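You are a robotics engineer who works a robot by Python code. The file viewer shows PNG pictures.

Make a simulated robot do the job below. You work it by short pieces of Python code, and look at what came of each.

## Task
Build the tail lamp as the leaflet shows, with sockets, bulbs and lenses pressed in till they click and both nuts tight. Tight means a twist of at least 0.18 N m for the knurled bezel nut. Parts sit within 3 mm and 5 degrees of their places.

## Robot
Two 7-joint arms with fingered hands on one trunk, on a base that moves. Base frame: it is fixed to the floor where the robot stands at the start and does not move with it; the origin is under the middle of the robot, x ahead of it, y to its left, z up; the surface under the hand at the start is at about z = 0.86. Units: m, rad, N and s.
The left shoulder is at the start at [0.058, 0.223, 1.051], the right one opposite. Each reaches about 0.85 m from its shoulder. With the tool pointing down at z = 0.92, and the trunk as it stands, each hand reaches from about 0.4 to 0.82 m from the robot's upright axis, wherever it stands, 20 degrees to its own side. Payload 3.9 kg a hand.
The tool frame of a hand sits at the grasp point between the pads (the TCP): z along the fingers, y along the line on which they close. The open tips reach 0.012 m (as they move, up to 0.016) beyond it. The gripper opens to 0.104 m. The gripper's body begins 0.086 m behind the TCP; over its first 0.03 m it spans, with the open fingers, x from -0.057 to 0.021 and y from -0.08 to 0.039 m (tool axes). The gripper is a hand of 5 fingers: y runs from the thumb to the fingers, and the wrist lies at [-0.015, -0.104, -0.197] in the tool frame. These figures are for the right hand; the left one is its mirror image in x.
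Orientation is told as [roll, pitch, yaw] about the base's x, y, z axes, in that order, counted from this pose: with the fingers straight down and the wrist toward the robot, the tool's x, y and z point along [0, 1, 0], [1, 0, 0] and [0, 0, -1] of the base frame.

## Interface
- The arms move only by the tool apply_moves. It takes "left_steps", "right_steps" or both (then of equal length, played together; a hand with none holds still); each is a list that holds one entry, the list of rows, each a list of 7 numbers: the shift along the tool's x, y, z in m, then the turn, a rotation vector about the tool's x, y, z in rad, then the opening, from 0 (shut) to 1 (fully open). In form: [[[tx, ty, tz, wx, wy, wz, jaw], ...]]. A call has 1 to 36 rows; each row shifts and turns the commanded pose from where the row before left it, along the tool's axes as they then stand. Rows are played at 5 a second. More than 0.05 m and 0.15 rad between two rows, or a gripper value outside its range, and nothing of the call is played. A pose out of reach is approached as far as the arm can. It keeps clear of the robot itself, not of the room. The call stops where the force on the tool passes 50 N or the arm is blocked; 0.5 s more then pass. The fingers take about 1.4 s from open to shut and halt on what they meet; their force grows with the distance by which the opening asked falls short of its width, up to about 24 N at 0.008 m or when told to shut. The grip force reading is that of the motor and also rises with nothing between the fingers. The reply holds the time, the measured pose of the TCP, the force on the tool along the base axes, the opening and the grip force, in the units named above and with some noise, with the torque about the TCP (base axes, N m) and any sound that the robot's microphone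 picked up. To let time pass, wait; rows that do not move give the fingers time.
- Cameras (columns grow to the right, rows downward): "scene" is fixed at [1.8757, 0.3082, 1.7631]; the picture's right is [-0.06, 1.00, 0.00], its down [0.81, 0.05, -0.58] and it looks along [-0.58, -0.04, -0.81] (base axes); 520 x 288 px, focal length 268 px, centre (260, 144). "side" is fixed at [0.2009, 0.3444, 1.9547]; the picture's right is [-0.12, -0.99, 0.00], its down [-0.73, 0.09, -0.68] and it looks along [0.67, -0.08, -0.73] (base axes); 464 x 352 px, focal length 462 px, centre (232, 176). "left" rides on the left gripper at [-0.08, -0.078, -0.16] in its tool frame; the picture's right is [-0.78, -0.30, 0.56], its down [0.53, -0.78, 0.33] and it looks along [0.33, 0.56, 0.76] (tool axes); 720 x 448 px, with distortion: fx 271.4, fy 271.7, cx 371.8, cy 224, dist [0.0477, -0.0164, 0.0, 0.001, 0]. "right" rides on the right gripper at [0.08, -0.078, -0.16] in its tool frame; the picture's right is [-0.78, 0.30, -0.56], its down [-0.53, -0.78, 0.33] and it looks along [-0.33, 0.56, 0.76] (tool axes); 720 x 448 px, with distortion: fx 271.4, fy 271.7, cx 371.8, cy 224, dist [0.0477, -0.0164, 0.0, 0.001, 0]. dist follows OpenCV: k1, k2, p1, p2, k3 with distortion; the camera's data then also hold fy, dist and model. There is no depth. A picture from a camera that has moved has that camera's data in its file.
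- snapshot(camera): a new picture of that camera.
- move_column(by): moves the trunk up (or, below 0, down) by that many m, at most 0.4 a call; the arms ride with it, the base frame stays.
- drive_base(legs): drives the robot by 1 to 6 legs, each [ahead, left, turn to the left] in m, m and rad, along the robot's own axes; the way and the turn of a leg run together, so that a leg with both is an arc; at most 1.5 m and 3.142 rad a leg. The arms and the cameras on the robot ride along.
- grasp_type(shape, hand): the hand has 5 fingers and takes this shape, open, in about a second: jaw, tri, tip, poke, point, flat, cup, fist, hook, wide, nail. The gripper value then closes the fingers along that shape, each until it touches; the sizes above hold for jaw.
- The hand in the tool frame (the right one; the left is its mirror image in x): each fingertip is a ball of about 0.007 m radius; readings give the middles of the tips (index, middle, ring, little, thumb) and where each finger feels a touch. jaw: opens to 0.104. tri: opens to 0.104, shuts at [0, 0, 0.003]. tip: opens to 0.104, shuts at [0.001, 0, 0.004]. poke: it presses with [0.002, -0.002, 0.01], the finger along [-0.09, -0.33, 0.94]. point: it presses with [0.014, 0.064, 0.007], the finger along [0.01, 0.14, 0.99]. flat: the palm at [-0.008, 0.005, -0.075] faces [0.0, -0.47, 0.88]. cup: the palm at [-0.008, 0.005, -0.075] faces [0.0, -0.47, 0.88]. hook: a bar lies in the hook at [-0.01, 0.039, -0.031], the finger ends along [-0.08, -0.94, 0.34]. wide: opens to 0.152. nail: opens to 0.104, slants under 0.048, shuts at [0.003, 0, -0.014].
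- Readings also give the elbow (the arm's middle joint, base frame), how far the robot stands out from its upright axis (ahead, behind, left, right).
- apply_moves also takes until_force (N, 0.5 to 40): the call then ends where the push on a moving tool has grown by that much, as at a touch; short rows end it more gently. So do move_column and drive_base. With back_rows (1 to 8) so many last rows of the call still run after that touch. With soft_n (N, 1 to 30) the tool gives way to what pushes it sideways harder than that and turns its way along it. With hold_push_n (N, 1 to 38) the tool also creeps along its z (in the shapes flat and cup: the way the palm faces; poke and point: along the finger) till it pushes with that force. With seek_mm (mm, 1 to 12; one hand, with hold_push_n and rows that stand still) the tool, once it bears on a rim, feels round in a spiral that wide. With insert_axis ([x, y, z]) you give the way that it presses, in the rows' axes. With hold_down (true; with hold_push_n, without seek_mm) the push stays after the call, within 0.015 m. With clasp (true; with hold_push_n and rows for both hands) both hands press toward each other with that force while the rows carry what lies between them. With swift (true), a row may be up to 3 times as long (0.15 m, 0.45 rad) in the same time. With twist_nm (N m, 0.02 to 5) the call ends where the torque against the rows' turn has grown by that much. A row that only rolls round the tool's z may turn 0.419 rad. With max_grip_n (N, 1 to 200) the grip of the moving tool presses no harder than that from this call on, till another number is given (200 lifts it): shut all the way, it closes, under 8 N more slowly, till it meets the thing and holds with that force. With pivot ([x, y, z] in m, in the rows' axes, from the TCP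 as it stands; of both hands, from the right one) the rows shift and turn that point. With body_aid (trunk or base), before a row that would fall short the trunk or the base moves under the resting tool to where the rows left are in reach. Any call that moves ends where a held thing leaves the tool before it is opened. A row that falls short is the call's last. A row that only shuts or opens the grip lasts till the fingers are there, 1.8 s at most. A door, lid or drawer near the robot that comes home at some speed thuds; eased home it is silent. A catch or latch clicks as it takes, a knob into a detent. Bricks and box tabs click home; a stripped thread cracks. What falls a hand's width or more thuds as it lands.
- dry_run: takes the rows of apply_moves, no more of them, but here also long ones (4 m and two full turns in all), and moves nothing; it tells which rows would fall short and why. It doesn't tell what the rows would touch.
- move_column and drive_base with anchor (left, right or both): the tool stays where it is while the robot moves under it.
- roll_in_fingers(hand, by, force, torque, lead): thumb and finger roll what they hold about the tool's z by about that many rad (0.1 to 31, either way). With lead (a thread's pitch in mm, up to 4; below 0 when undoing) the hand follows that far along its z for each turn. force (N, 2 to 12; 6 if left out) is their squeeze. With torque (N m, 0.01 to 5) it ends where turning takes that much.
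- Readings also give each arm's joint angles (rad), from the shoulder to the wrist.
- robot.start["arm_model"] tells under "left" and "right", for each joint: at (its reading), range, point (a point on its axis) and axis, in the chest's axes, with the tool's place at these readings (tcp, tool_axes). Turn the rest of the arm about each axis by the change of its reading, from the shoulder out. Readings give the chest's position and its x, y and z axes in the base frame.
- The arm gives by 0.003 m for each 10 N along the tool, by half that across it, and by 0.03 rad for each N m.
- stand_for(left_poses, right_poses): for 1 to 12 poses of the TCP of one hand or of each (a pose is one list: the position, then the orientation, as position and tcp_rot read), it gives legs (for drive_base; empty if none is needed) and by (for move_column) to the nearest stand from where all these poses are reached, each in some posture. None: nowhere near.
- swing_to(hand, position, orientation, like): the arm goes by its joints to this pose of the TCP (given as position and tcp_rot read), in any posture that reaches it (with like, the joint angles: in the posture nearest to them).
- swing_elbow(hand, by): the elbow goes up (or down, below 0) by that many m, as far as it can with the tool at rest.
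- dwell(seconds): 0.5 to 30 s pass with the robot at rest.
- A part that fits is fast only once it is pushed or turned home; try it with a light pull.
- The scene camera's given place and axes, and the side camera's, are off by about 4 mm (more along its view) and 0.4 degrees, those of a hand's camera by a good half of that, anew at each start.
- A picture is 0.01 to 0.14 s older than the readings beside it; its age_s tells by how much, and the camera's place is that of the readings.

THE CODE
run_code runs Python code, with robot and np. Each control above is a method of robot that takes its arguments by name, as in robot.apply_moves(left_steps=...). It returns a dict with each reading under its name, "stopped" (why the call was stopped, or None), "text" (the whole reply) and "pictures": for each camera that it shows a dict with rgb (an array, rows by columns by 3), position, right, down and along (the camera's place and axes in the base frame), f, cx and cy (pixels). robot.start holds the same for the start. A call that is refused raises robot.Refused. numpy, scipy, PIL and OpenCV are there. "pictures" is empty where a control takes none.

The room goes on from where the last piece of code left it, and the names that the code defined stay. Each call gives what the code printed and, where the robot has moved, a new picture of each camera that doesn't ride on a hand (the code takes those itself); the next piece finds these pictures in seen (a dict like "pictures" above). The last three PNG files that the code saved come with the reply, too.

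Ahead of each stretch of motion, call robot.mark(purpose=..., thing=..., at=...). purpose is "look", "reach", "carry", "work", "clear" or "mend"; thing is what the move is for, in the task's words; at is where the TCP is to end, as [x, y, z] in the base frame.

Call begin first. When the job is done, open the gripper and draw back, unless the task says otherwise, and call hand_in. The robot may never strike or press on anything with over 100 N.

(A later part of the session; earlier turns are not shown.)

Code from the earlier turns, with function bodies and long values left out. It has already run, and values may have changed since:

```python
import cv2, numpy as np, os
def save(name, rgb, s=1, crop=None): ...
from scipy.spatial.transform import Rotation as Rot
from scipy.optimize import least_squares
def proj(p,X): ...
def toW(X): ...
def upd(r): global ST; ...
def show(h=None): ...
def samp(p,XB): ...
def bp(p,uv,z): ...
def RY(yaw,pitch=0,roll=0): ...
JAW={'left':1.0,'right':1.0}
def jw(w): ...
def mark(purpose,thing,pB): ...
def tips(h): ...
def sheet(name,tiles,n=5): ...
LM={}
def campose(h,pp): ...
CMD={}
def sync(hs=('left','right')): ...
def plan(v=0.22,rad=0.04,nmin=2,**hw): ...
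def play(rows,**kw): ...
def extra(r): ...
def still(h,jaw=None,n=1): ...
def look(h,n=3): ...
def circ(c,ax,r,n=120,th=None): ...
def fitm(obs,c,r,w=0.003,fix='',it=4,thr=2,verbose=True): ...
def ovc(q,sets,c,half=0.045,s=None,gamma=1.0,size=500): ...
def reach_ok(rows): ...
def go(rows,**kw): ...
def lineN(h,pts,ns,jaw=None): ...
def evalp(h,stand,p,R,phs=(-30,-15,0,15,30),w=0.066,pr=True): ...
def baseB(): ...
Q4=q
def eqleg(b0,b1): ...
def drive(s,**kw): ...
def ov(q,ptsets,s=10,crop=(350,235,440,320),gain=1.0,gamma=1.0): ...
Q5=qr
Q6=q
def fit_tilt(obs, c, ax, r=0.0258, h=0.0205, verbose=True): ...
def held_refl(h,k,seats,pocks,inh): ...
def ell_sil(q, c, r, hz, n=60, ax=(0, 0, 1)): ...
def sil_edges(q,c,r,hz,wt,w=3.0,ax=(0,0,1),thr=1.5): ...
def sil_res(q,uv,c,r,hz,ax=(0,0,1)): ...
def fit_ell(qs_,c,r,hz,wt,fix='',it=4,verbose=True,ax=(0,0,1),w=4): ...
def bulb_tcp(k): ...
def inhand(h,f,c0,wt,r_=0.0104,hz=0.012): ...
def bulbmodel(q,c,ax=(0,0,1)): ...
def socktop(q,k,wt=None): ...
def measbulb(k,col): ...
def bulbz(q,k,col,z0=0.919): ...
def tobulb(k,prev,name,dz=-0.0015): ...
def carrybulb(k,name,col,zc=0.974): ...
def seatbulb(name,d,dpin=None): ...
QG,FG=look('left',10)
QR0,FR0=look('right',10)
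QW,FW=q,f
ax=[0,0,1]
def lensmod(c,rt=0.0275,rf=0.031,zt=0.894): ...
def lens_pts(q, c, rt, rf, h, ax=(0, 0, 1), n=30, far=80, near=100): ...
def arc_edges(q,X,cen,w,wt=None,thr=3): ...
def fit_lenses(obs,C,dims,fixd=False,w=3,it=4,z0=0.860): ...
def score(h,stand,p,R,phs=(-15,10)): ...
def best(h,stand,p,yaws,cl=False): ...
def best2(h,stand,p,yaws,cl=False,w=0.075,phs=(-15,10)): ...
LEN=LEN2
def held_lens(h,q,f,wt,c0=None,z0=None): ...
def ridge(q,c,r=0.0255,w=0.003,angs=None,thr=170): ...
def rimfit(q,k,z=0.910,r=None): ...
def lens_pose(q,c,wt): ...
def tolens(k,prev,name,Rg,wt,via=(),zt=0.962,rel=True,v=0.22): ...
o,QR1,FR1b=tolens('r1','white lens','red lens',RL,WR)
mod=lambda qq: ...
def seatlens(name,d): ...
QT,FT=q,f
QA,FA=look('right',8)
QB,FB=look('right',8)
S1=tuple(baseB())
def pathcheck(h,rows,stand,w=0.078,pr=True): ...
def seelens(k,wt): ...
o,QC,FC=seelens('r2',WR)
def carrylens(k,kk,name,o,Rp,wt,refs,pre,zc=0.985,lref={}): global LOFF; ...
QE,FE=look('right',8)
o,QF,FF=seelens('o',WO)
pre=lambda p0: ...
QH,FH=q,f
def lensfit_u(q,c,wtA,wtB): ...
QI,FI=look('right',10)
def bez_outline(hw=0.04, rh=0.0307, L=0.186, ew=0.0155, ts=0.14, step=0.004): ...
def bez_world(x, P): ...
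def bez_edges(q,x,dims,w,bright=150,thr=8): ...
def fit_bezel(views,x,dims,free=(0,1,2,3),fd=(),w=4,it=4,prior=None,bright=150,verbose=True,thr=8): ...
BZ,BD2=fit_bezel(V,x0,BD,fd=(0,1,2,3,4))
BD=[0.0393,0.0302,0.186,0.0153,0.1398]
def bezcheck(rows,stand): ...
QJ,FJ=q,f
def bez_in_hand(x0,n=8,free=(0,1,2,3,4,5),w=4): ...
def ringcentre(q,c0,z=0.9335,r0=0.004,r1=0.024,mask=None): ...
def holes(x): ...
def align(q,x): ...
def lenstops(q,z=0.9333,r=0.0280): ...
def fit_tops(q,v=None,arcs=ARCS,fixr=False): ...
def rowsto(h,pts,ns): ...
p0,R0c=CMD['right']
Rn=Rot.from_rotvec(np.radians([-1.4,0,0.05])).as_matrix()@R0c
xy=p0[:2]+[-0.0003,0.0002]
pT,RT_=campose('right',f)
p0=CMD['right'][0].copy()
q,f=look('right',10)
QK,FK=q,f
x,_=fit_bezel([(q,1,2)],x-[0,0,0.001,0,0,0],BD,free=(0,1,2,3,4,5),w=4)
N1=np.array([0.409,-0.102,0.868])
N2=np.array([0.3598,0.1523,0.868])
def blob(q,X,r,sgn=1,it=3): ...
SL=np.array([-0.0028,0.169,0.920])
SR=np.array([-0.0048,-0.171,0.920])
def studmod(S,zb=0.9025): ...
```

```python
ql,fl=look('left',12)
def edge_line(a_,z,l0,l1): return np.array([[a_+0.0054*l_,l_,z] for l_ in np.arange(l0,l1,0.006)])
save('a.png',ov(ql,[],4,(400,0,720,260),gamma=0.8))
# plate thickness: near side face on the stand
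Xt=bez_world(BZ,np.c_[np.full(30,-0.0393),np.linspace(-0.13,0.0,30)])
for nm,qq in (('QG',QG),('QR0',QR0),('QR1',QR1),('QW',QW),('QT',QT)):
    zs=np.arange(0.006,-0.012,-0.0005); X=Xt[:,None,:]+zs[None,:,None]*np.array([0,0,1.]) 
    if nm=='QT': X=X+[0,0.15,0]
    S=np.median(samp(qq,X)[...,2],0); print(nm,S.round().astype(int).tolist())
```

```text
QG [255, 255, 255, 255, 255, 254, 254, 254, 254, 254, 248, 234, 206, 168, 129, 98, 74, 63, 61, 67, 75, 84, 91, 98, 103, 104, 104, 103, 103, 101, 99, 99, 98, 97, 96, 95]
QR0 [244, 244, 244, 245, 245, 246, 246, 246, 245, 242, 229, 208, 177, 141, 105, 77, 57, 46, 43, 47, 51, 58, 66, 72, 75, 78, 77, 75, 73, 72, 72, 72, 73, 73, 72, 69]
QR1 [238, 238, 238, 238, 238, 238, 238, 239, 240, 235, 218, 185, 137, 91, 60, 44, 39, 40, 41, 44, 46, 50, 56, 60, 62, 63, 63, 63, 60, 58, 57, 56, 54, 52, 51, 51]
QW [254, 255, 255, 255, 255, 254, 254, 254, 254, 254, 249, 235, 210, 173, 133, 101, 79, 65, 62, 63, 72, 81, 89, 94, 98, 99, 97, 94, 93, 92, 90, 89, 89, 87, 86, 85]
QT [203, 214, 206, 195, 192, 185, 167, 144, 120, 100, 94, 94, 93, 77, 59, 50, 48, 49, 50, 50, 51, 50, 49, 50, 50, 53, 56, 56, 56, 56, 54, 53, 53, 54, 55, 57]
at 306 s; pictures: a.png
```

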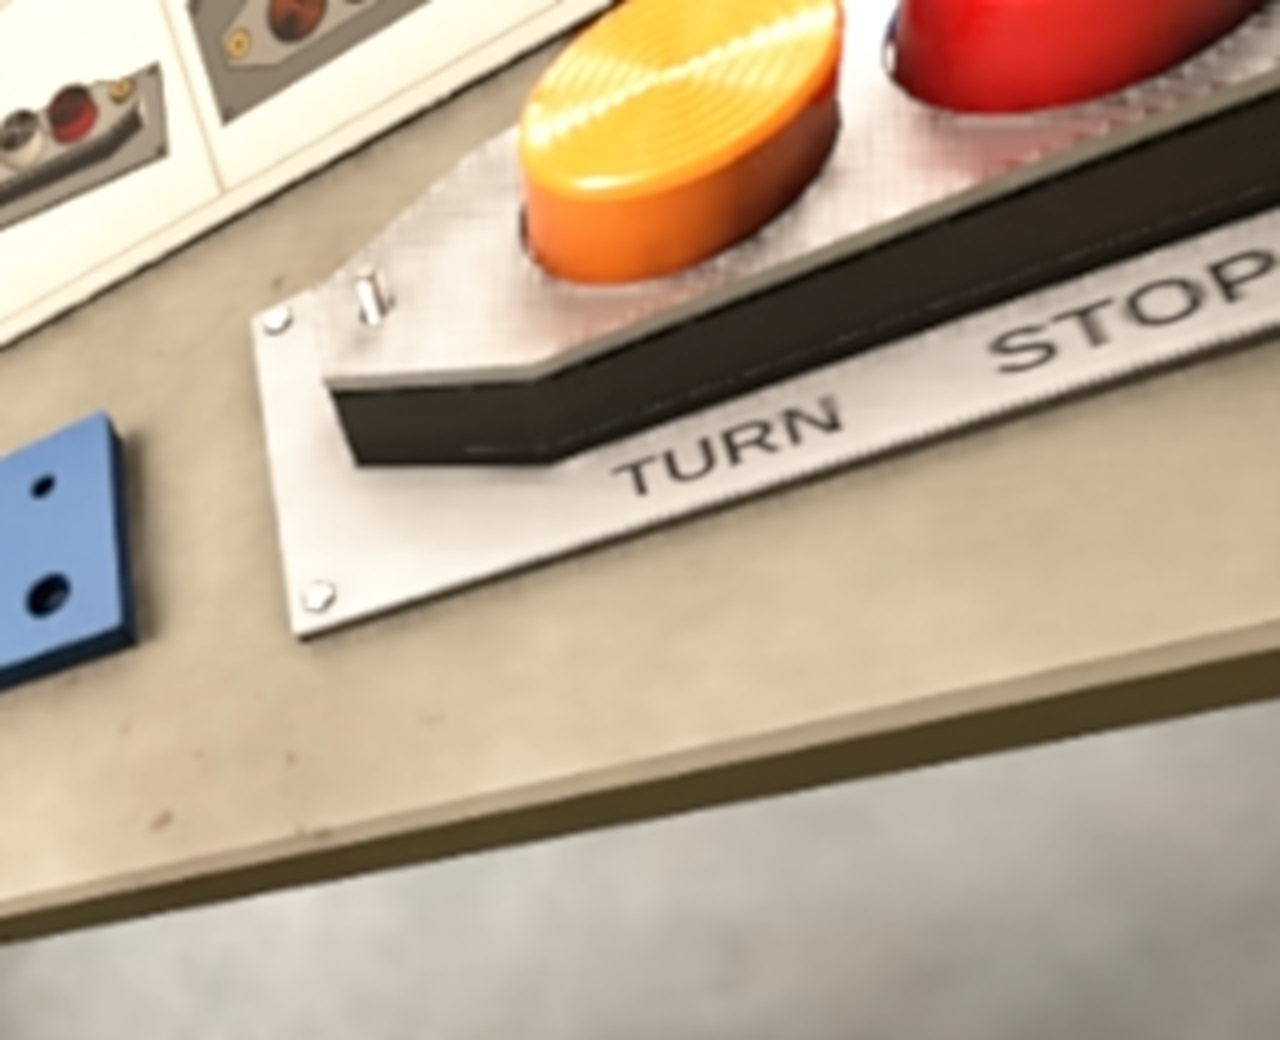

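```python
def reg_pts(q,obs,sig=(0.002,0.003)):
    # adjust the camera pose so that known points match; obs: (X, uv)
    def mk(v):
        R=Rot.from_rotvec(v[3:]).as_matrix(); return dict(q,position=q['position']+v[:3],right=R@q['right'],down=R@q['down'],along=R@q['along'])
    s=least_squares(lambda v:np.concatenate([((proj(mk(v),toW(X))[0]-uv)/0.3) for X,uv in obs]+[v[:3]/sig[0],v[3:]/sig[1]]),np.zeros(6),x_scale=0.001)
    print('reg',(s.x*1000).round(1),'res',np.round(s.fun[:2*len(obs)]*0.3,2)); return mk(s.x)
obs=[(LM['bolt_fl'],np.array([400+318/4,596/4])),(LM['bolt_bl'],np.array([400+276/4,320/4])),(LM['pc_fl'],np.array([400+297/4,633/4])),(LM['pc_bl'],np.array([400+252/4,320/4]))]
for X,uv in obs: print(proj(ql,toW(X))[0]-uv)
qlr=reg_pts(ql,obs)
for nm,qq in (('raw',ql),('reg',qlr)):
    X=np.array([[-0.0038-0.0393+0.0054*l_,l_,0] for l_ in np.arange(0.05,0.135,0.002)])
    zs=np.arange(0.912,0.860,-0.001); S=np.median(samp(qq,X[:,None,:]+zs[None,:,None]*np.array([0,0,1.]))[...,1],0); print(nm,[(round(z,3),int(s)) for z,s in zip(zs.tolist(),S)])
# flange side views
sheet('a.png',[ovc(Q4,[],np.r_[LEN['r2']+[0,0],0.875],0.04,size=600,gamma=0.7),ovc(QA,[],np.r_[LM['ring_w'][:2],0.91],0.045,size=600),ovc(QG,[],np.r_[LEN['w'],0.87],0.04,size=600),ovc(QT,[],np.r_[LM['ring_w'][:2],0.91],0.045,size=600)],2)
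```

```text
[-0.998   0.7779]
[-0.5199  0.8425]
[-1.5741  1.4871]
[-1.3345  0.71  ]
reg [ 0.1  2.   0.9  0.8 -0.8 -0.9] res [ 0.2  -0.3   0.48  0.01 -0.37  0.41 -0.35 -0.09]
raw [(0.912, 151), (0.911, 138), (0.91, 120), (0.909, 108), (0.908, 106), (0.907, 101), (0.906, 84), (0.905, 52), (0.904, 22), (0.903, 11), (0.902, 15), (0.901, 22), (0.9, 25), (0.899, 25), (0.898, 25), (0.897, 25), (0.896, 26), (0.895, 26), (0.894, 25), (0.893, 25), (0.892, 25), (0.891, 25), (0.89, 25), (0.889, 25), (0.888, 24), (0.887, 24), (0.886, 24), (0.885, 23), (0.884, 23), (0.883, 22), (0.882, 21), (0.881, 21), (0.88, 23), (0.879, 25), (0.878, 24), (0.877, 20), (0.876, 17), (0.875, 14), (0.874, 12), (0.873, 14), (0.872, 34), (0.871, 68), (0.87, 109), (0.869, 144), (0.868, 159), (0.867, 165), (0.866, 166), (0.865, 170), (0.864, 173), (0.863, 176), (0.862, 177), (0.861, 178), (0.86, 177)]
reg [(0.912, 150), (0.911, 153), (0.91, 140), (0.909, 122), (0.908, 109), (0.907, 105), (0.906, 102), (0.905, 86), (0.904, 55), (0.903, 26), (0.902, 11), (0.901, 14), (0.9, 21), (0.899, 25), (0.898, 25), (0.897, 25), (0.896, 25), (0.895, 26), (0.894, 26), (0.893, 25), (0.892, 25), (0.891, 25), (0.89, 25), (0.889, 25), (0.888, 25), (0.887, 24), (0.886, 24), (0.885, 24), (0.884, 24), (0.883, 23), (0.882, 22), (0.881, 22), (0.88, 21), (0.879, 22), (0.878, 25), (0.877, 25), (0.876, 22), (0.875, 18), (0.874, 15), (0.873, 13), (0.872, 13), (0.871, 23), (0.87, 54), (0.869, 94), (0.868, 132), (0.867, 157), (0.866, 164), (0.865, 167), (0.864, 169), (0.863, 172), (0.862, 175), (0.861, 176), (0.86, 177)]
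at 306 s; pictures: a.png
```

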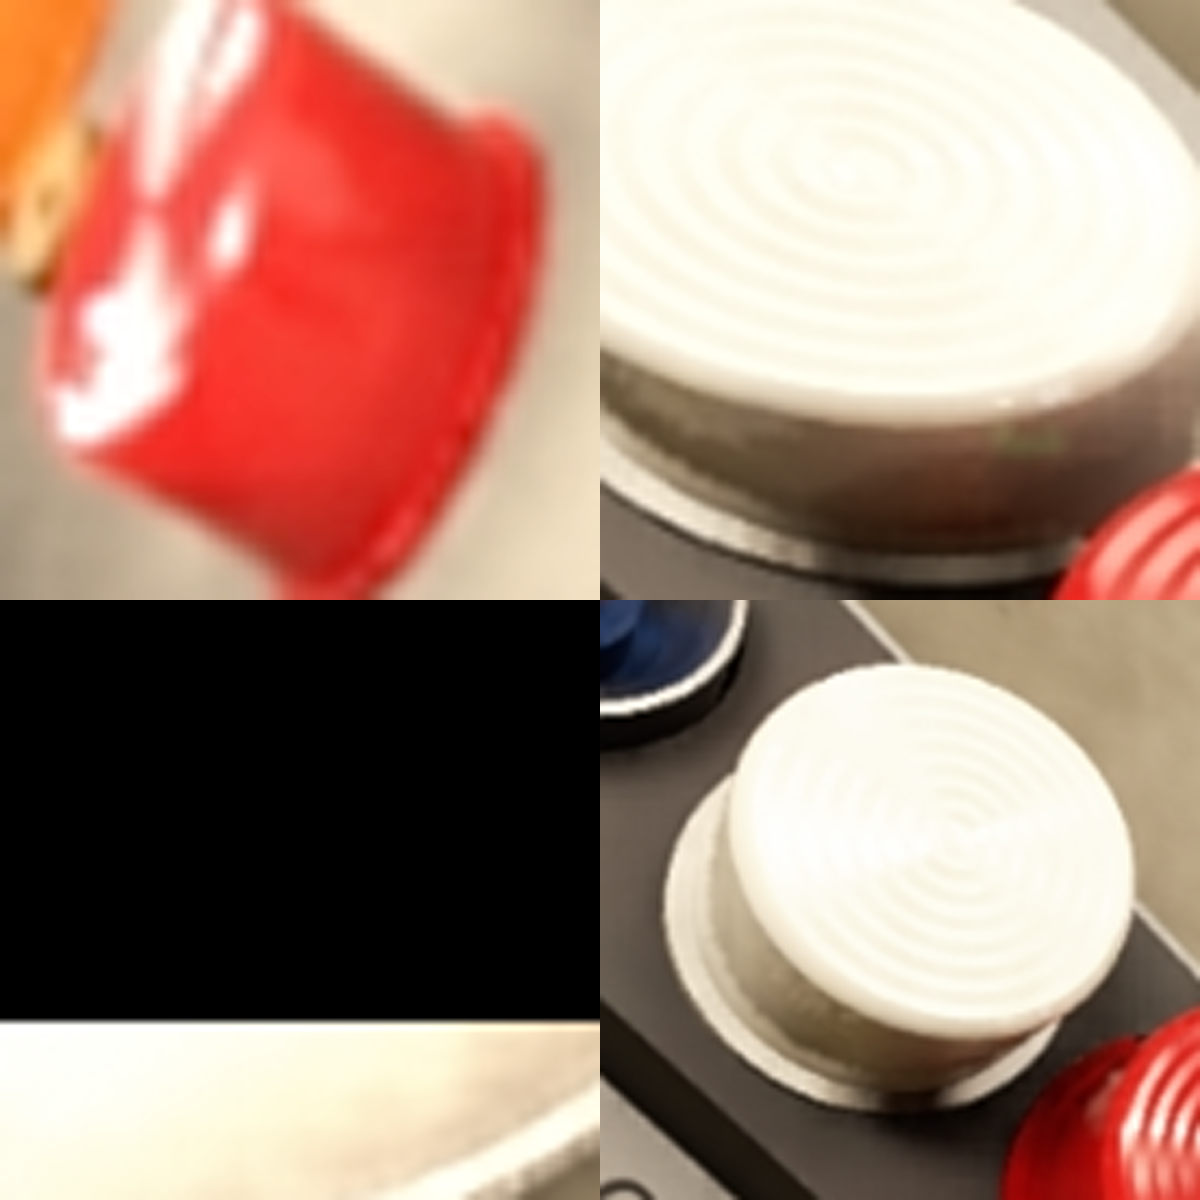

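```python
WN=[1,0.6,-1.2]
n1,r1_=fitm([(qq,None,[1,1,0]) for qq in (QJ,QT,QW,QG,QA)]+[(QF,np.r_[40:250:5],[1,1,0])],np.r_[N1[:2],0.875],0.0125,0.003)
n2,r2_=fitm([(qq,None,[1,1,0]) for qq in (QC,Q6,QF,QB,Q5,QK)],np.r_[N2[:2],0.875],0.0125,0.003)
def nutmod(c,r=0.0125,hh=0.011): return [circ(c,ax,r,40),circ(np.array(c)-[0,0,hh],ax,r,40),circ(c,ax,0.003,16),circ([*c[:2],0.860],ax,0.008,30)]
sheet('b.png',[ovc(qq,nutmod(n1,r1_),N1,0.022,size=400,gamma=0.8) for qq in (QJ,QF,QT,QW)]+[ovc(qq,nutmod(n2,r2_),N2,0.022,size=400,gamma=0.8) for qq in (QC,Q6,QF,QB)],4)
# the leaflet's last step
save('a.png',np.hstack([ovc(QE,[],np.array([0.13,0.27,0.895]),0.08,size=700),ovc(QK,[],np.array([0.135,0.15,0.905]),0.08,size=700)]))
```

```text
fit [ 0.4064 -0.1038  0.8759] 0.0126 med 0.29 [60, 60, 60, 60, 60, 42]
fit [0.3591 0.1508 0.8766] 0.0124 med 0.4 [60, 60, 60, 60, 60, 19]
at 306 s; pictures: b.png, a.png
```

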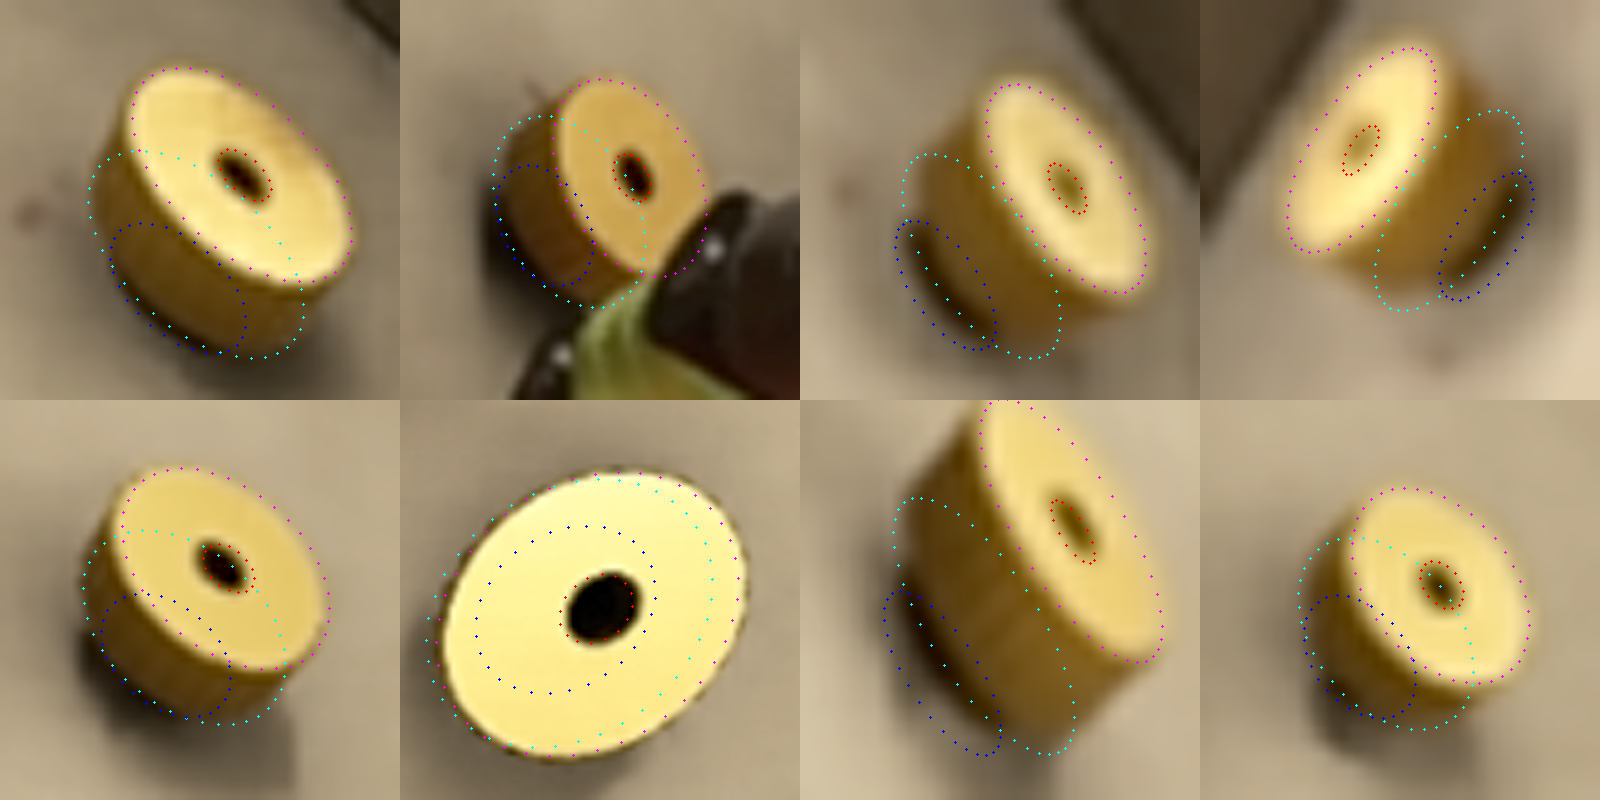

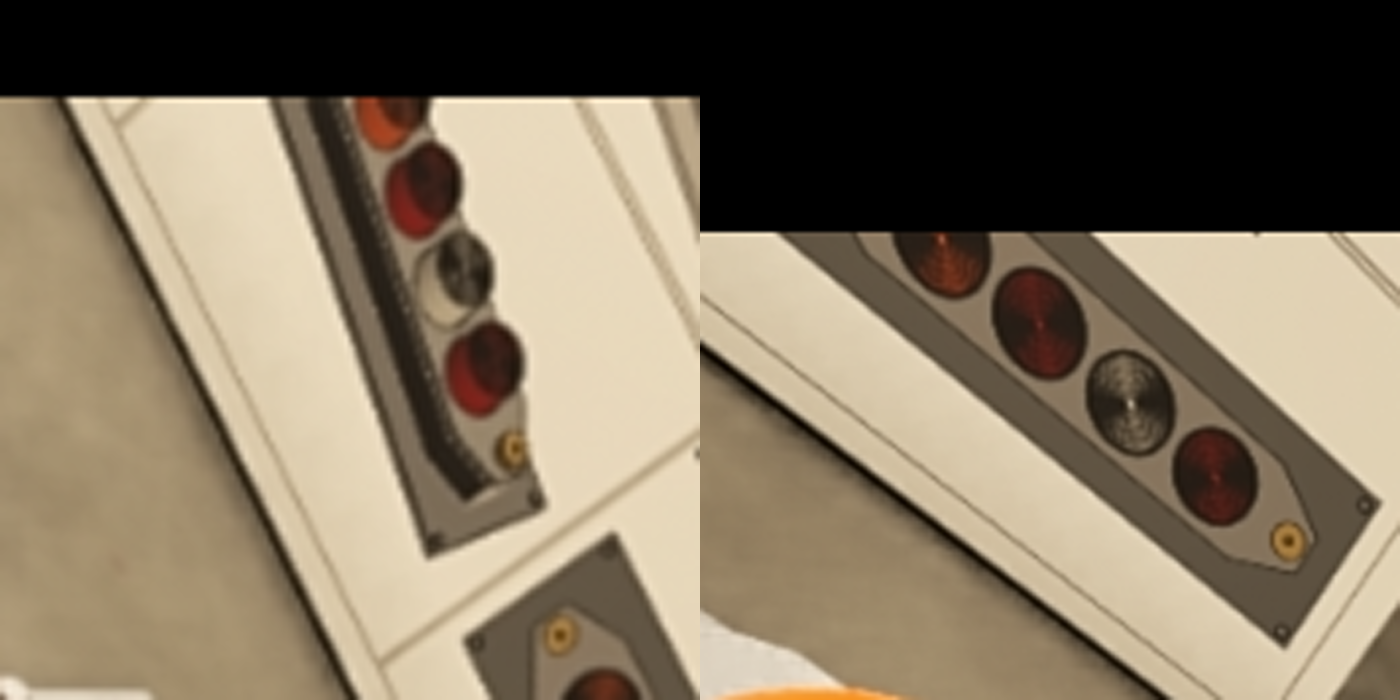

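```python
SL=np.array([-0.0026,0.1692,0.922]); SR=np.array([-0.0047,-0.1712,0.922])
for y in (-20,-10,0,10,20): print(y,end=' '); evalp('right',S1,(*n1[:2],0.875),RY(y),w=0.038)
for y in (0,20,35,50): print(y,end=' '); evalp('right',S1,(*SL[:2],0.93),RY(y),w=0.038,phs=(-15,0,15,30,45))
p0=CMD['right'][0].copy(); Rn1=RY(0); tn=np.r_[n1[:2],0.875]
rows=plan(right=[(np.r_[p0[:2],0.972],RY(0),None),((0.10,-0.08,0.975),RY(8),None),(tn+[-0.002,0,0.085],Rn1,None)],v=0.22,rad=0.035)
pathcheck('right',rows,S1,0.09); print(reach_ok(rows))
```

```text
-20 [ 0.406 -0.104  0.875] hand 102 wall 12 arm [53, 89, 94, 94, 94] marg ['0.44j6', '0.52j6', '0.61j6', '0.70j3', '0.36j3'] q4 [np.float64(1.12)] elb [[0.16, -0.34, 1.12]]
-10 [ 0.406 -0.104  0.875] hand 95 wall 11 arm [49, 87, 94, 94, 94] marg ['0.53j6', '0.61j6', '0.71j6', '0.69j3', '0.34j3'] q4 [np.float64(1.19)] elb [[0.16, -0.36, 1.12]]
0 [ 0.406 -0.104  0.875] hand 94 wall 12 arm [45, 85, 94, 94, 94] marg ['0.62j6', '0.71j6', '0.81j6', '0.69j3', '0.32j3'] q4 [np.float64(1.24)] elb [[0.16, -0.38, 1.12]]
10 [ 0.406 -0.104  0.875] hand 100 wall 11 arm [44, 84, 94, 94, 94] marg ['0.71j6', '0.81j6', '0.92j6', '0.68j3', '0.30j3'] q4 [np.float64(1.26)] elb [[0.16, -0.4, 1.12]]
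20 [ 0.406 -0.104  0.875] hand 111 wall 10 arm [44, 84, 94, 94, 94] marg ['0.80j6', '0.91j6', '1.03j6', '0.68j3', '0.29j3'] q4 [np.float64(1.26)] elb [[0.15, -0.41, 1.12]]
0 [-0.003  0.169  0.93 ] hand 102 wall 421 arm [110, 149, 149, 149, 149] marg ['0.03j6', '0.15j6', '0.30j6', '0.31j2', '0.23j2'] q4 [np.float64(1.33)] elb [[0.04, -0.1, 1.19]]
20 [-0.003  0.169  0.93 ] hand 101 wall 421 arm [104, 149, 149, 149, 149] marg ['0.18j6', '0.31j6', '0.47j6', '0.42j2', '0.32j2'] q4 [np.float64(1.5)] elb [[0.06, -0.13, 1.2]]
35 [-0.003  0.169  0.93 ] hand 103 wall 418 arm [101, 149, 149, 149, 149] marg ['0.33j6', '0.46j6', '0.56j2', '0.49j2', '0.32j3'] q4 [np.float64(1.6)] elb [[0.08, -0.15, 1.2]]
50 [-0.003  0.169  0.93 ] hand 108 wall 414 arm [100, 149, 149, 149, 149] marg ['0.49j6', '0.63j6', '0.64j2', '0.50j3', '0.29j3'] q4 [np.float64(1.66)] elb [[0.1, -0.17, 1.2]]
[-0.004 -0.001  0.917] 0 hand 96 wall 397 arm [103, 135, 135] [-0.14, 0.05, 0.27]
[-0.004 -0.001  0.939] 0 hand 105 wall 397 arm [115, 158, 158] [-0.17, 0.03, 0.25]
[ 0.005 -0.008  0.966] 0 hand 113 wall 390 arm [129, 173, 173] [-0.19, 0.02, 0.24]
[ 0.032 -0.028  0.973] 2 hand 110 wall 364 arm [132, 173, 173] [-0.16, 0.05, 0.28]
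[ 0.064 -0.053  0.974] 5 hand 111 wall 332 arm [132, 173, 173] [-0.09, 0.12, 0.27]
[ 0.097 -0.074  0.974] 7 hand 119 wall 299 arm [132, 173, 173] [0.01, 0.21, 0.25]
[ 0.136 -0.083  0.973] 7 hand 126 wall 262 arm [132, 173, 173] [0.09, 0.28, 0.31]
[ 0.176 -0.086  0.971] 6 hand 133 wall 222 arm [132, 173, 173] [0.17, 0.36, 0.4]
[ 0.216 -0.089  0.969] 4 hand 131 wall 182 arm [133, 173, 173] [0.25, 0.43, 0.38]
[ 0.257 -0.092  0.967] 3 hand 102 wall 143 arm [134, 165, 165] [0.33, 0.5, 0.37]
[ 0.297 -0.095  0.965] 2 hand 78 wall 105 arm [135, 148, 148] [0.4, 0.56, 0.38]
[ 0.337 -0.099  0.963] 1 hand 64 wall 68 arm [137, 137, 137] [0.48, 0.63, 0.4]
[ 0.375 -0.101  0.961] 0 hand 63 wall 40 arm [134, 134, 134] [0.55, 0.69, 0.43]
[ 0.397 -0.103  0.96 ] 0 hand 70 wall 22 arm [135, 135, 135] [0.59, 0.73, 0.45]
[ 0.404 -0.104  0.96 ] 0 hand 74 wall 18 arm [136, 136, 136] [0.61, 0.74, 0.46]
True
at 306 s; pictures: scene, side
```

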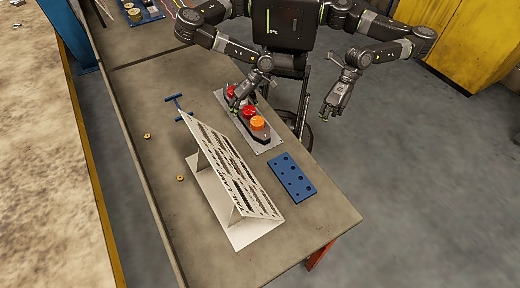

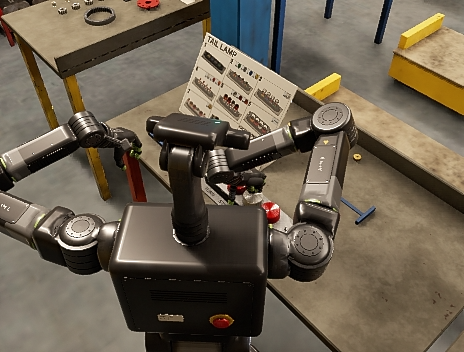

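```python
p0=CMD['right'][0].copy(); mark('clear','bezel',p0+[0.02,-0.015,0.065])
r=go(plan(right=[(np.r_[p0[:2],0.96],RY(0),None),(p0+[0.02,-0.015,0.066],RY(2),None)],v=0.15,rad=0.02)); show('right')
QM,FM=look('right',10)
mark('reach','knurled nut',tn)
r=upd(robot.grasp_type(shape='tip',hand='right')); extra(r); JAW['right']=1.0; sync(('right',)); show('right'); tips('right')
Rn1=RY(10)
rows=plan(right=[((0.13,-0.085,0.975),RY(10),jw(0.07)),(tn+[-0.004,0,0.075],Rn1,jw(0.038)),(tn+[-0.003,0,0.03],Rn1,None)],v=0.22,rad=0.035)
r=go(rows); show('right'); tips('right')
q,f=look('right',10)
save('a.png',QM['rgb'],2); save('b.png',q['rgb'],2)
```

```text
cmd right [ 0.0157 -0.0159  0.9752] [-0.01 -0.    2.01] cmd-read mm [-1.4 -0.7 -1.4] n 12 rms 0.89
right p [ 0.0171 -0.0152  0.9766] rpy [-0.2  0.   1.9] F [ 0.1 -1.1  0.2] M [-0.01  0.02  0.01] w 0.0935 gf 0.1 q [1.965, 0.447, -1.888, 2.164, 1.332, -1.763, 2.438] elb [ 0.123 -0.233  1.262]
t 307.4 base [-0.3431 -0.2226] 46.2 chest z 1.1657 stopped None
cmd right [ 0.0156 -0.0157  0.9755] [-0.01 -0.01  1.99] cmd-read mm [-1.6 -0.6 -0.9] n 12 rms 0.95
right p [ 0.0172 -0.0151  0.9764] rpy [-0.2 -0.1  1.9] F [ 0.1 -0.6 -0.1] M [0.01 0.02 0.02] w 0.0974 gf 0.0 q [1.965, 0.445, -1.888, 2.164, 1.332, -1.763, 2.438] elb [ 0.122 -0.235  1.263]
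t 308.3 base [-0.3431 -0.2226] 46.2 chest z 1.1657 stopped None
right [[0.0, 0.0576, 0.0013], [-0.0084, -0.0031, -0.0463], [-0.0256, -0.007, -0.0554], [-0.0366, -0.0087, -0.0618], [-0.0004, -0.0586, 0.0024]]
cmd right [ 0.4036 -0.1035  0.9048] [-0.04  0.02 10.01] cmd-read mm [-0.3  0.3 -3. ] n 12 rms 0.89
right p [ 0.404  -0.1038  0.9078] rpy [-0.3  0.2 10.1] F [-0.4 -0.4  0.5] M [-0.   -0.02  0.  ] w 0.0394 gf 0.1 q [1.815, 0.949, -2.087, 1.323, 1.138, -0.953, 1.237] elb [ 0.159 -0.388  1.196]
t 313.3 base [-0.3431 -0.2226] 46.2 chest z 1.1646 stopped None
right [[0.0002, 0.0259, 0.0042], [-0.0089, -0.0038, -0.0473], [-0.0256, -0.007, -0.0554], [-0.0366, -0.008, -0.061], [-0.0003, -0.0272, 0.0037]]
at 313 s; pictures: scene, side, a.png, b.png
```

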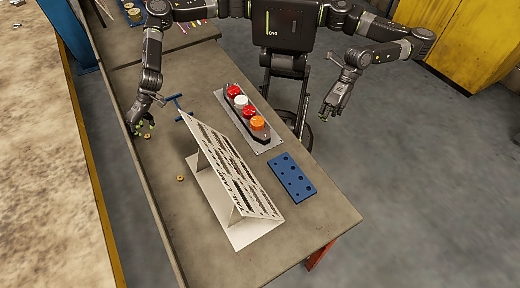

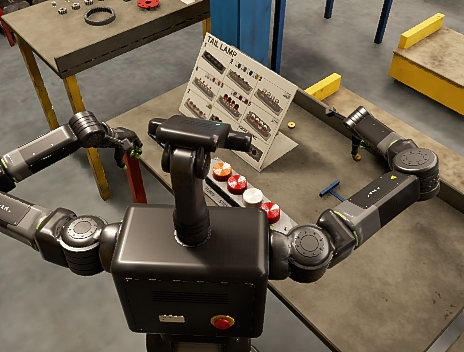

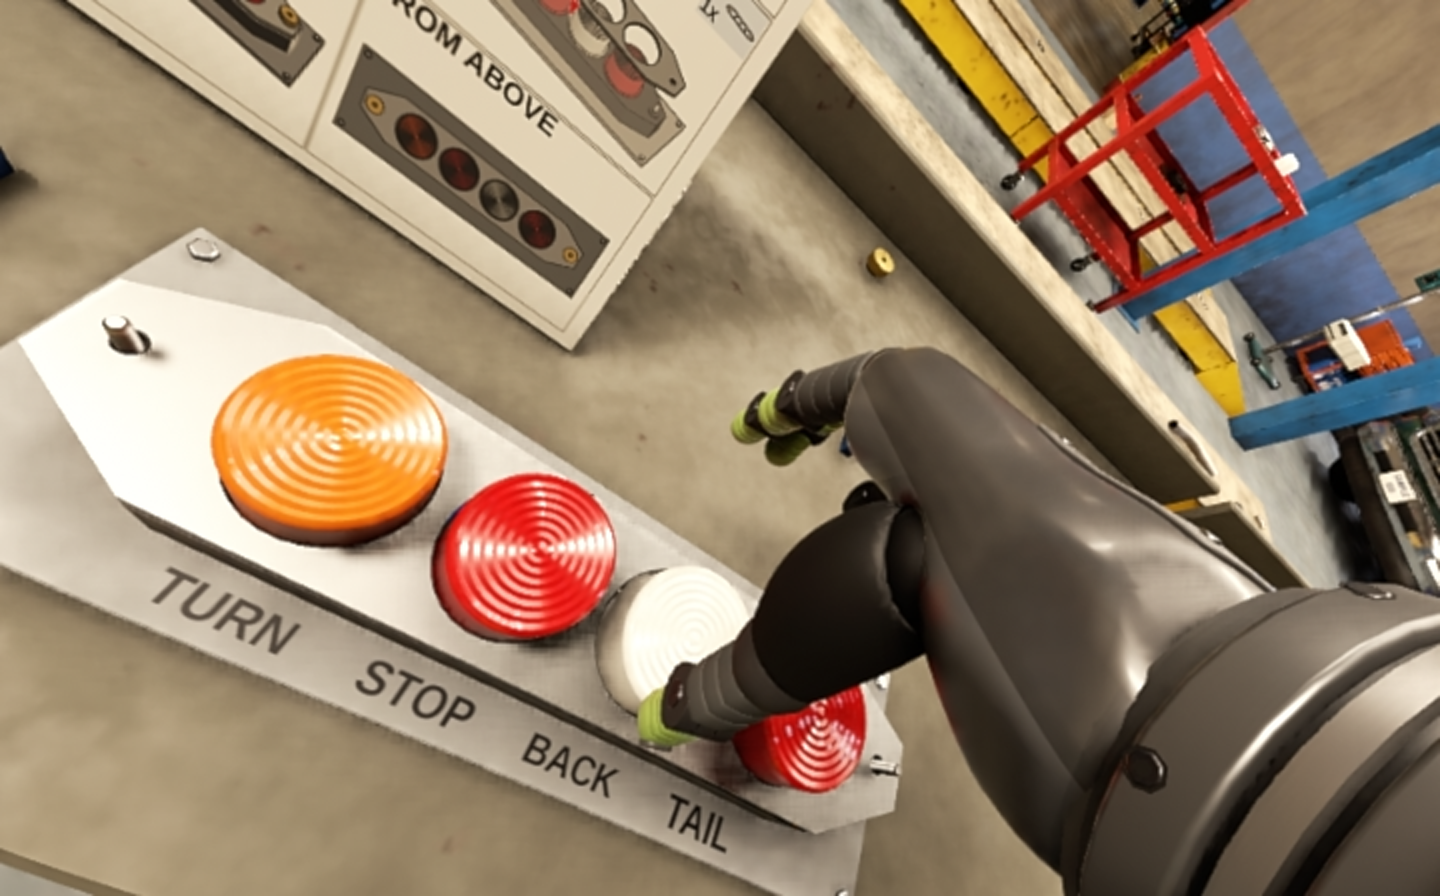

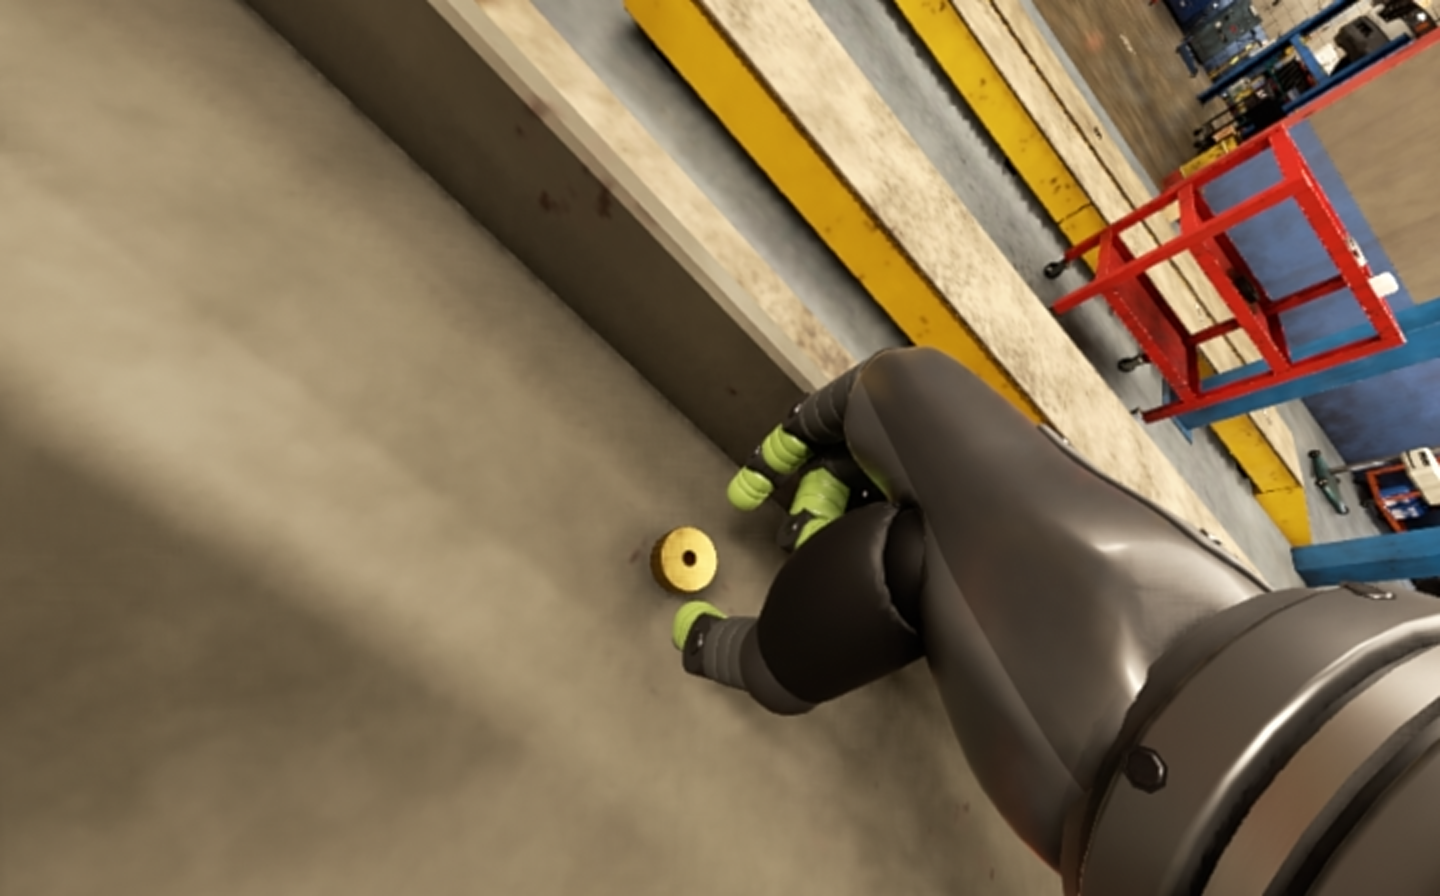

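```python
def nutfit(q,f,c0,fix='z',angs=None,r=0.0125):
    c,rr=fitm([(q,angs,[1,1,-0.5])],c0,r,0.004,fix=fix); pT,RT_=campose('right',f); o=RT_.T@(c-pT); print('nut top in tool',o,'TCP',pT); return c,o
c,o=nutfit(q,f,n1); c_,o_=nutfit(q,f,c,fix='r')
save('a.png',ovc(q,nutmod(c,0.0125,0.010),c,0.025,size=500))
```

```text
fit [ 0.4066 -0.1036  0.8759] 0.0124 med 0.1 [60]
nut top in tool [-0.0005  0.003   0.0303] TCP [ 0.4037 -0.1035  0.9062]
fit [ 0.407  -0.1038  0.875 ] 0.0125 med 0.1 [60]
nut top in tool [-0.0008  0.0034  0.0312] TCP [ 0.4037 -0.1035  0.9062]
at 313 s; pictures: a.png
```

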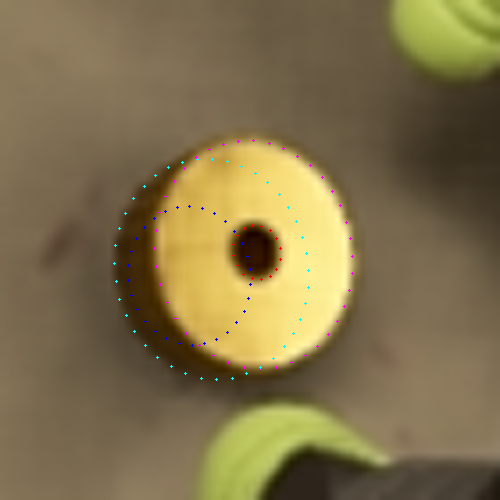

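```python
p0,Rr=CMD['right']; t1=p0+Rr@np.array([-0.0005,0.0035,0.031])
r=go({'right':lineN('right',[np.r_[t1[:2],p0[2]-0.009],np.r_[t1[:2],t1[2]+0.005],t1],[1,2,1],jaw=jw(0.034))},until_force=5); show('right'); tips('right')
q,f=look('right',8); c,o=nutfit(q,f,c); nutfit(q,f,c,fix='r')
save('a.png',ovc(q,nutmod(c,0.0125,0.010),c,0.04,size=600))
```

```text
cmd right [ 0.407  -0.1035  0.8735] [-0.03  0.03 10.01] cmd-read mm [ 0.1 -0.6 -0.2] n 12 rms 0.9
right p [ 0.4069 -0.1029  0.8737] rpy [-0.2  0.2 10.1] F [-0.6  0.5 -0.1] M [0.01 0.01 0.  ] w 0.0344 gf 0.1 q [1.738, 0.929, -2.082, 1.279, 1.108, -0.895, 1.267] elb [ 0.16  -0.378  1.178]
t 314.9 base [-0.3431 -0.2226] 46.2 chest z 1.1646 stopped None
right [[0.0, 0.0244, 0.0039], [-0.0089, -0.0038, -0.0473], [-0.0247, -0.0068, -0.0551], [-0.0361, -0.0086, -0.062], [-0.0001, -0.0245, 0.003]]
fit [ 0.4071 -0.1042  0.8759] 0.0116 med 0.39 [59]
nut top in tool [-0.0013 -0.0001 -0.0018] TCP [ 0.4069 -0.1029  0.8741]
fit [ 0.4133 -0.1089  0.8646] 0.0125 med 0.42 [59]
nut top in tool [-0.007   0.0053  0.0095] TCP [ 0.4069 -0.1029  0.8741]
at 315 s; pictures: scene, side, a.png
```

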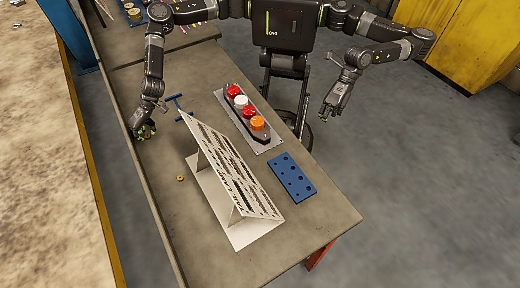

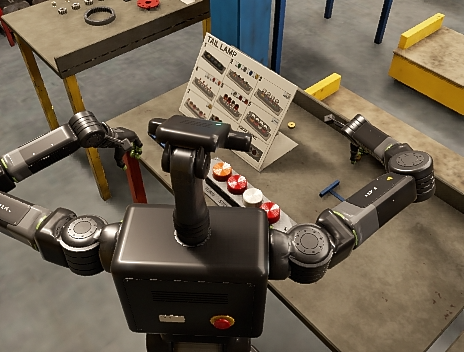

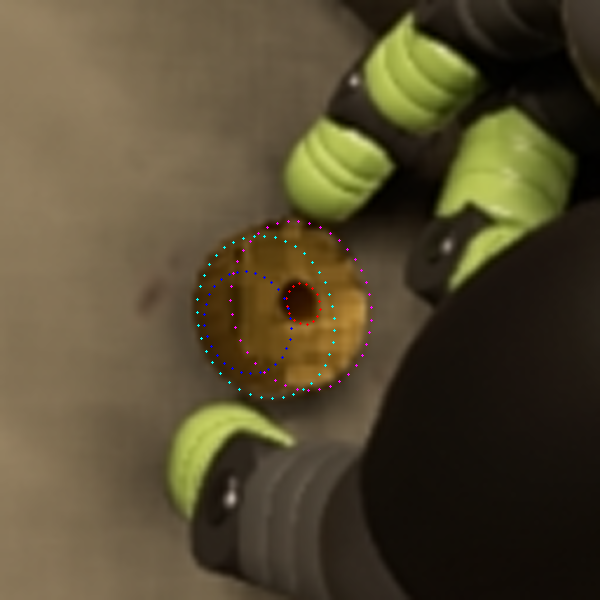

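```python
def nuthole(q,f,c0,rp=5.0):
    # centre of the dark bore on the nut's top face
    uv=proj(q,toW(c0))[0]; g=q['rgb'].astype(float)[...,:2].sum(-1); yy,xx=np.mgrid[0:g.shape[0],0:g.shape[1]]+0.5
    for i in range(4):
        m=np.hypot(xx-uv[0],yy-uv[1])<rp+2; v=-g[m]; w=np.clip(v-(np.percentile(v,35)+0.45*(v.max()-np.percentile(v,35))),0,None); uv=np.array([(xx[m]*w).sum(),(yy[m]*w).sum()])/w.sum()
    c=bp(q,uv[None],c0[2])[0]; pT,RT_=campose('right',f); print('hole',c,'in tool',RT_.T@(c-pT)); return c,RT_.T@(c-pT)
c,o=nuthole(q,f,c)
r=play({'right':still('right',0.0,1)+still('right',0.0,2)},max_grip_n=12); show('right'); tips('right')
q,f=look('right',8); c,NOFF=nuthole(q,f,c)
save('a.png',ovc(q,nutmod(c,0.0123,0.010),c,0.04,size=600,gamma=0.7))
```

```text
hole [ 0.4069 -0.1029  0.8759] in tool [-0.     -0.0001 -0.0018]
   > left_mean force: [0.05, -0.04, 0.03]
   > right_mean force: [0.17, 0.01, 0.3]
   > right_touch: [[0.0006, 0.0124, 0.0032], -, -, -, [-0.0001, -0.0126, 0.0032]]
cmd right [ 0.4069 -0.1033  0.8737] [-0.05  0.01 10.  ] cmd-read mm [-1.1 -0.4 -1.1] n 12 rms 0.87
right p [ 0.4081 -0.1029  0.8748] rpy [-0.2  0.2 10.1] F [ 0.7 -0.4  0.5] M [-0.02 -0.01 -0.03] w 0.0195 gf 12.0 q [1.738, 0.929, -2.082, 1.278, 1.107, -0.895, 1.269] elb [ 0.16  -0.378  1.178]
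t 316.7 base [-0.3431 -0.2226] 46.2 chest z 1.1646 stopped None
right [[0.0007, 0.0167, 0.0046], [-0.0072, -0.0022, -0.0553], [-0.0253, -0.0064, -0.0625], [-0.0364, -0.0074, -0.0701], [0.0003, -0.0172, 0.0029]]
hole [ 0.4071 -0.1031  0.8759] in tool [-0.0001 -0.0003 -0.0014]
at 317 s; pictures: scene, side, a.png
```

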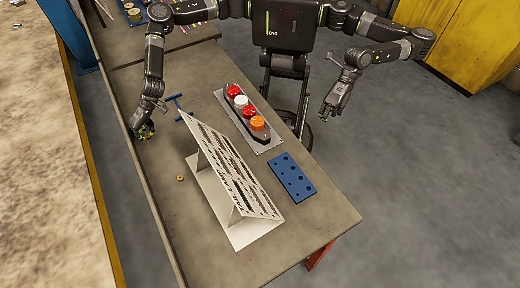

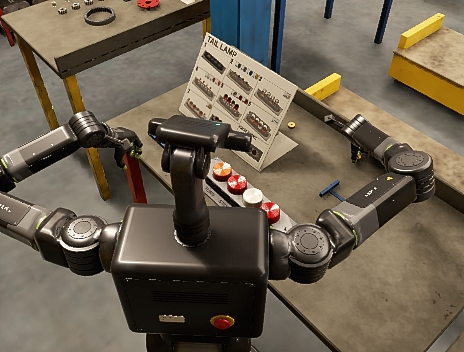

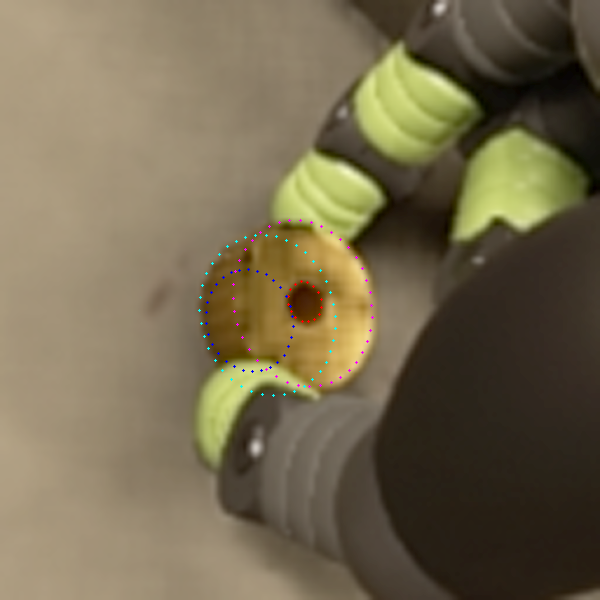

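```python
p0=CMD['right'][0].copy(); Rs=RY(40); hv=np.r_[SL[:2],0.956]
rows=plan(right=[(p0+[-0.004,0,0.06],None,None),((0.12,-0.055,0.972),RY(28),None),((0.025,0.08,0.972),RY(38),None),(np.r_[hv[:2],0.972],Rs,None),(hv,Rs,None)],v=0.22,rad=0.05)
pathcheck('right',rows,S1,0.025); print(reach_ok(rows))
```

```text
[ 0.406 -0.103  0.882] 10 hand 97 wall 17 arm [101, 101, 101] [0.83, 0.95, 0.54]
[ 0.403 -0.103  0.904] 10 hand 90 wall 21 arm [112, 123, 123] [0.79, 0.92, 0.51]
[ 0.385 -0.1    0.93 ] 10 hand 79 wall 40 arm [123, 148, 148] [0.72, 0.86, 0.45]
[ 0.348 -0.094  0.941] 13 hand 76 wall 78 arm [126, 148, 148] [0.66, 0.81, 0.4]
[ 0.306 -0.087  0.947] 16 hand 88 wall 121 arm [126, 153, 153] [0.6, 0.76, 0.37]
[ 0.263 -0.079  0.953] 18 hand 112 wall 164 arm [126, 165, 165] [0.53, 0.66, 0.35]
[ 0.221 -0.072  0.958] 21 hand 113 wall 207 arm [127, 173, 173] [0.47, 0.53, 0.35]
[ 0.178 -0.065  0.964] 24 hand 104 wall 250 arm [129, 173, 173] [0.4, 0.42, 0.37]
[ 0.138 -0.054  0.969] 27 hand 93 wall 291 arm [130, 173, 173] [0.34, 0.34, 0.34]
[ 0.105 -0.031  0.972] 29 hand 84 wall 324 arm [131, 173, 173] [0.3, 0.33, 0.33]
[0.079 0.003 0.972] 32 hand 78 wall 348 arm [132, 173, 173] [0.28, 0.38, 0.38]
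[0.054 0.039 0.972] 34 hand 84 wall 371 arm [133, 173, 173] [0.28, 0.45, 0.45]
[0.031 0.076 0.972] 37 hand 102 wall 392 arm [135, 173, 173] [0.29, 0.47, 0.54]
[0.014 0.115 0.972] 38 hand 116 wall 408 arm [137, 173, 173] [0.31, 0.48, 0.67]
[0.002 0.154 0.972] 39 hand 126 wall 419 arm [140, 173, 173] [0.35, 0.51, 0.63]
[-0.002  0.169  0.964] 40 hand 125 wall 422 arm [136, 173, 173] [0.38, 0.53, 0.58]
[-0.003  0.169  0.956] 40 hand 122 wall 421 arm [132, 173, 173] [0.39, 0.54, 0.58]
True
at 317 s; pictures: scene, side
```

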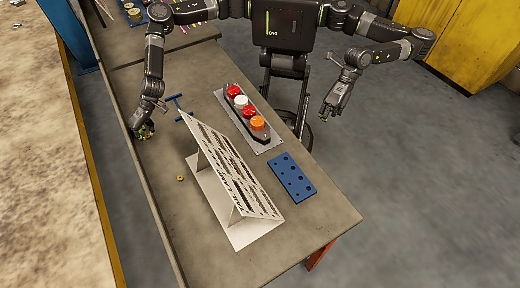

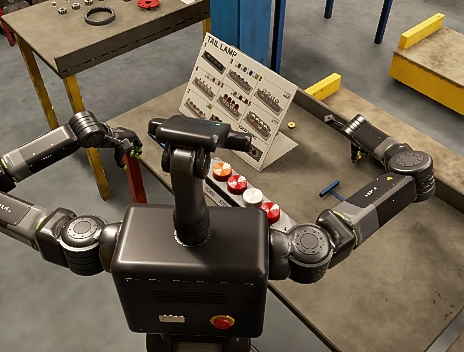

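```python
mark('carry','knurled nut',np.r_[SL[:2],0.936])
r=play(rows); show('right'); tips('right')
q,f=look('right',10); pT,RT_=campose('right',f); c,o=nuthole(q,f,pT+RT_@NOFF)
QN,FN=q,f
save('a.png',ovc(q,nutmod(c,0.0123,0.010)[:3]+[circ(SL,ax,0.003,16),circ([*SL[:2],0.9078],ax,0.004,16)],c-[0,0,0.02],0.035,size=900,gamma=0.8)); save('b.png',q['rgb'],2)
```

```text
> right_touch: [[0.0022, 0.0114, 0.0048], -, -, -, [0.0012, -0.0136, 0.003]]
cmd right [-0.0026  0.169   0.9563] [ 0.02 -0.   40.01] cmd-read mm [-0.6  0.9 -0.5] n 12 rms 0.89
right p [-0.002   0.1681  0.9568] rpy [ 0.1  0.1 40. ] F [-0.5 -1.  -0.5] M [-0.03 -0.01 -0.01] w 0.0193 gf 12.2 q [1.855, 0.195, -1.887, 1.663, 1.115, -1.309, 1.698] elb [ 0.083 -0.161  1.237]
t 321.4 base [-0.3431 -0.2226] 46.2 chest z 1.1665 stopped None
right [[0.0008, 0.0158, 0.0041], [-0.0077, -0.0021, -0.0581], [-0.0251, -0.0039, -0.0652], [-0.0364, -0.0055, -0.0701], [0.0021, -0.0176, 0.0031]]
hole [-0.0034  0.1682  0.9581] in tool [ 0.0005 -0.0007 -0.0014]
at 321 s; pictures: scene, side, a.png, b.png
```

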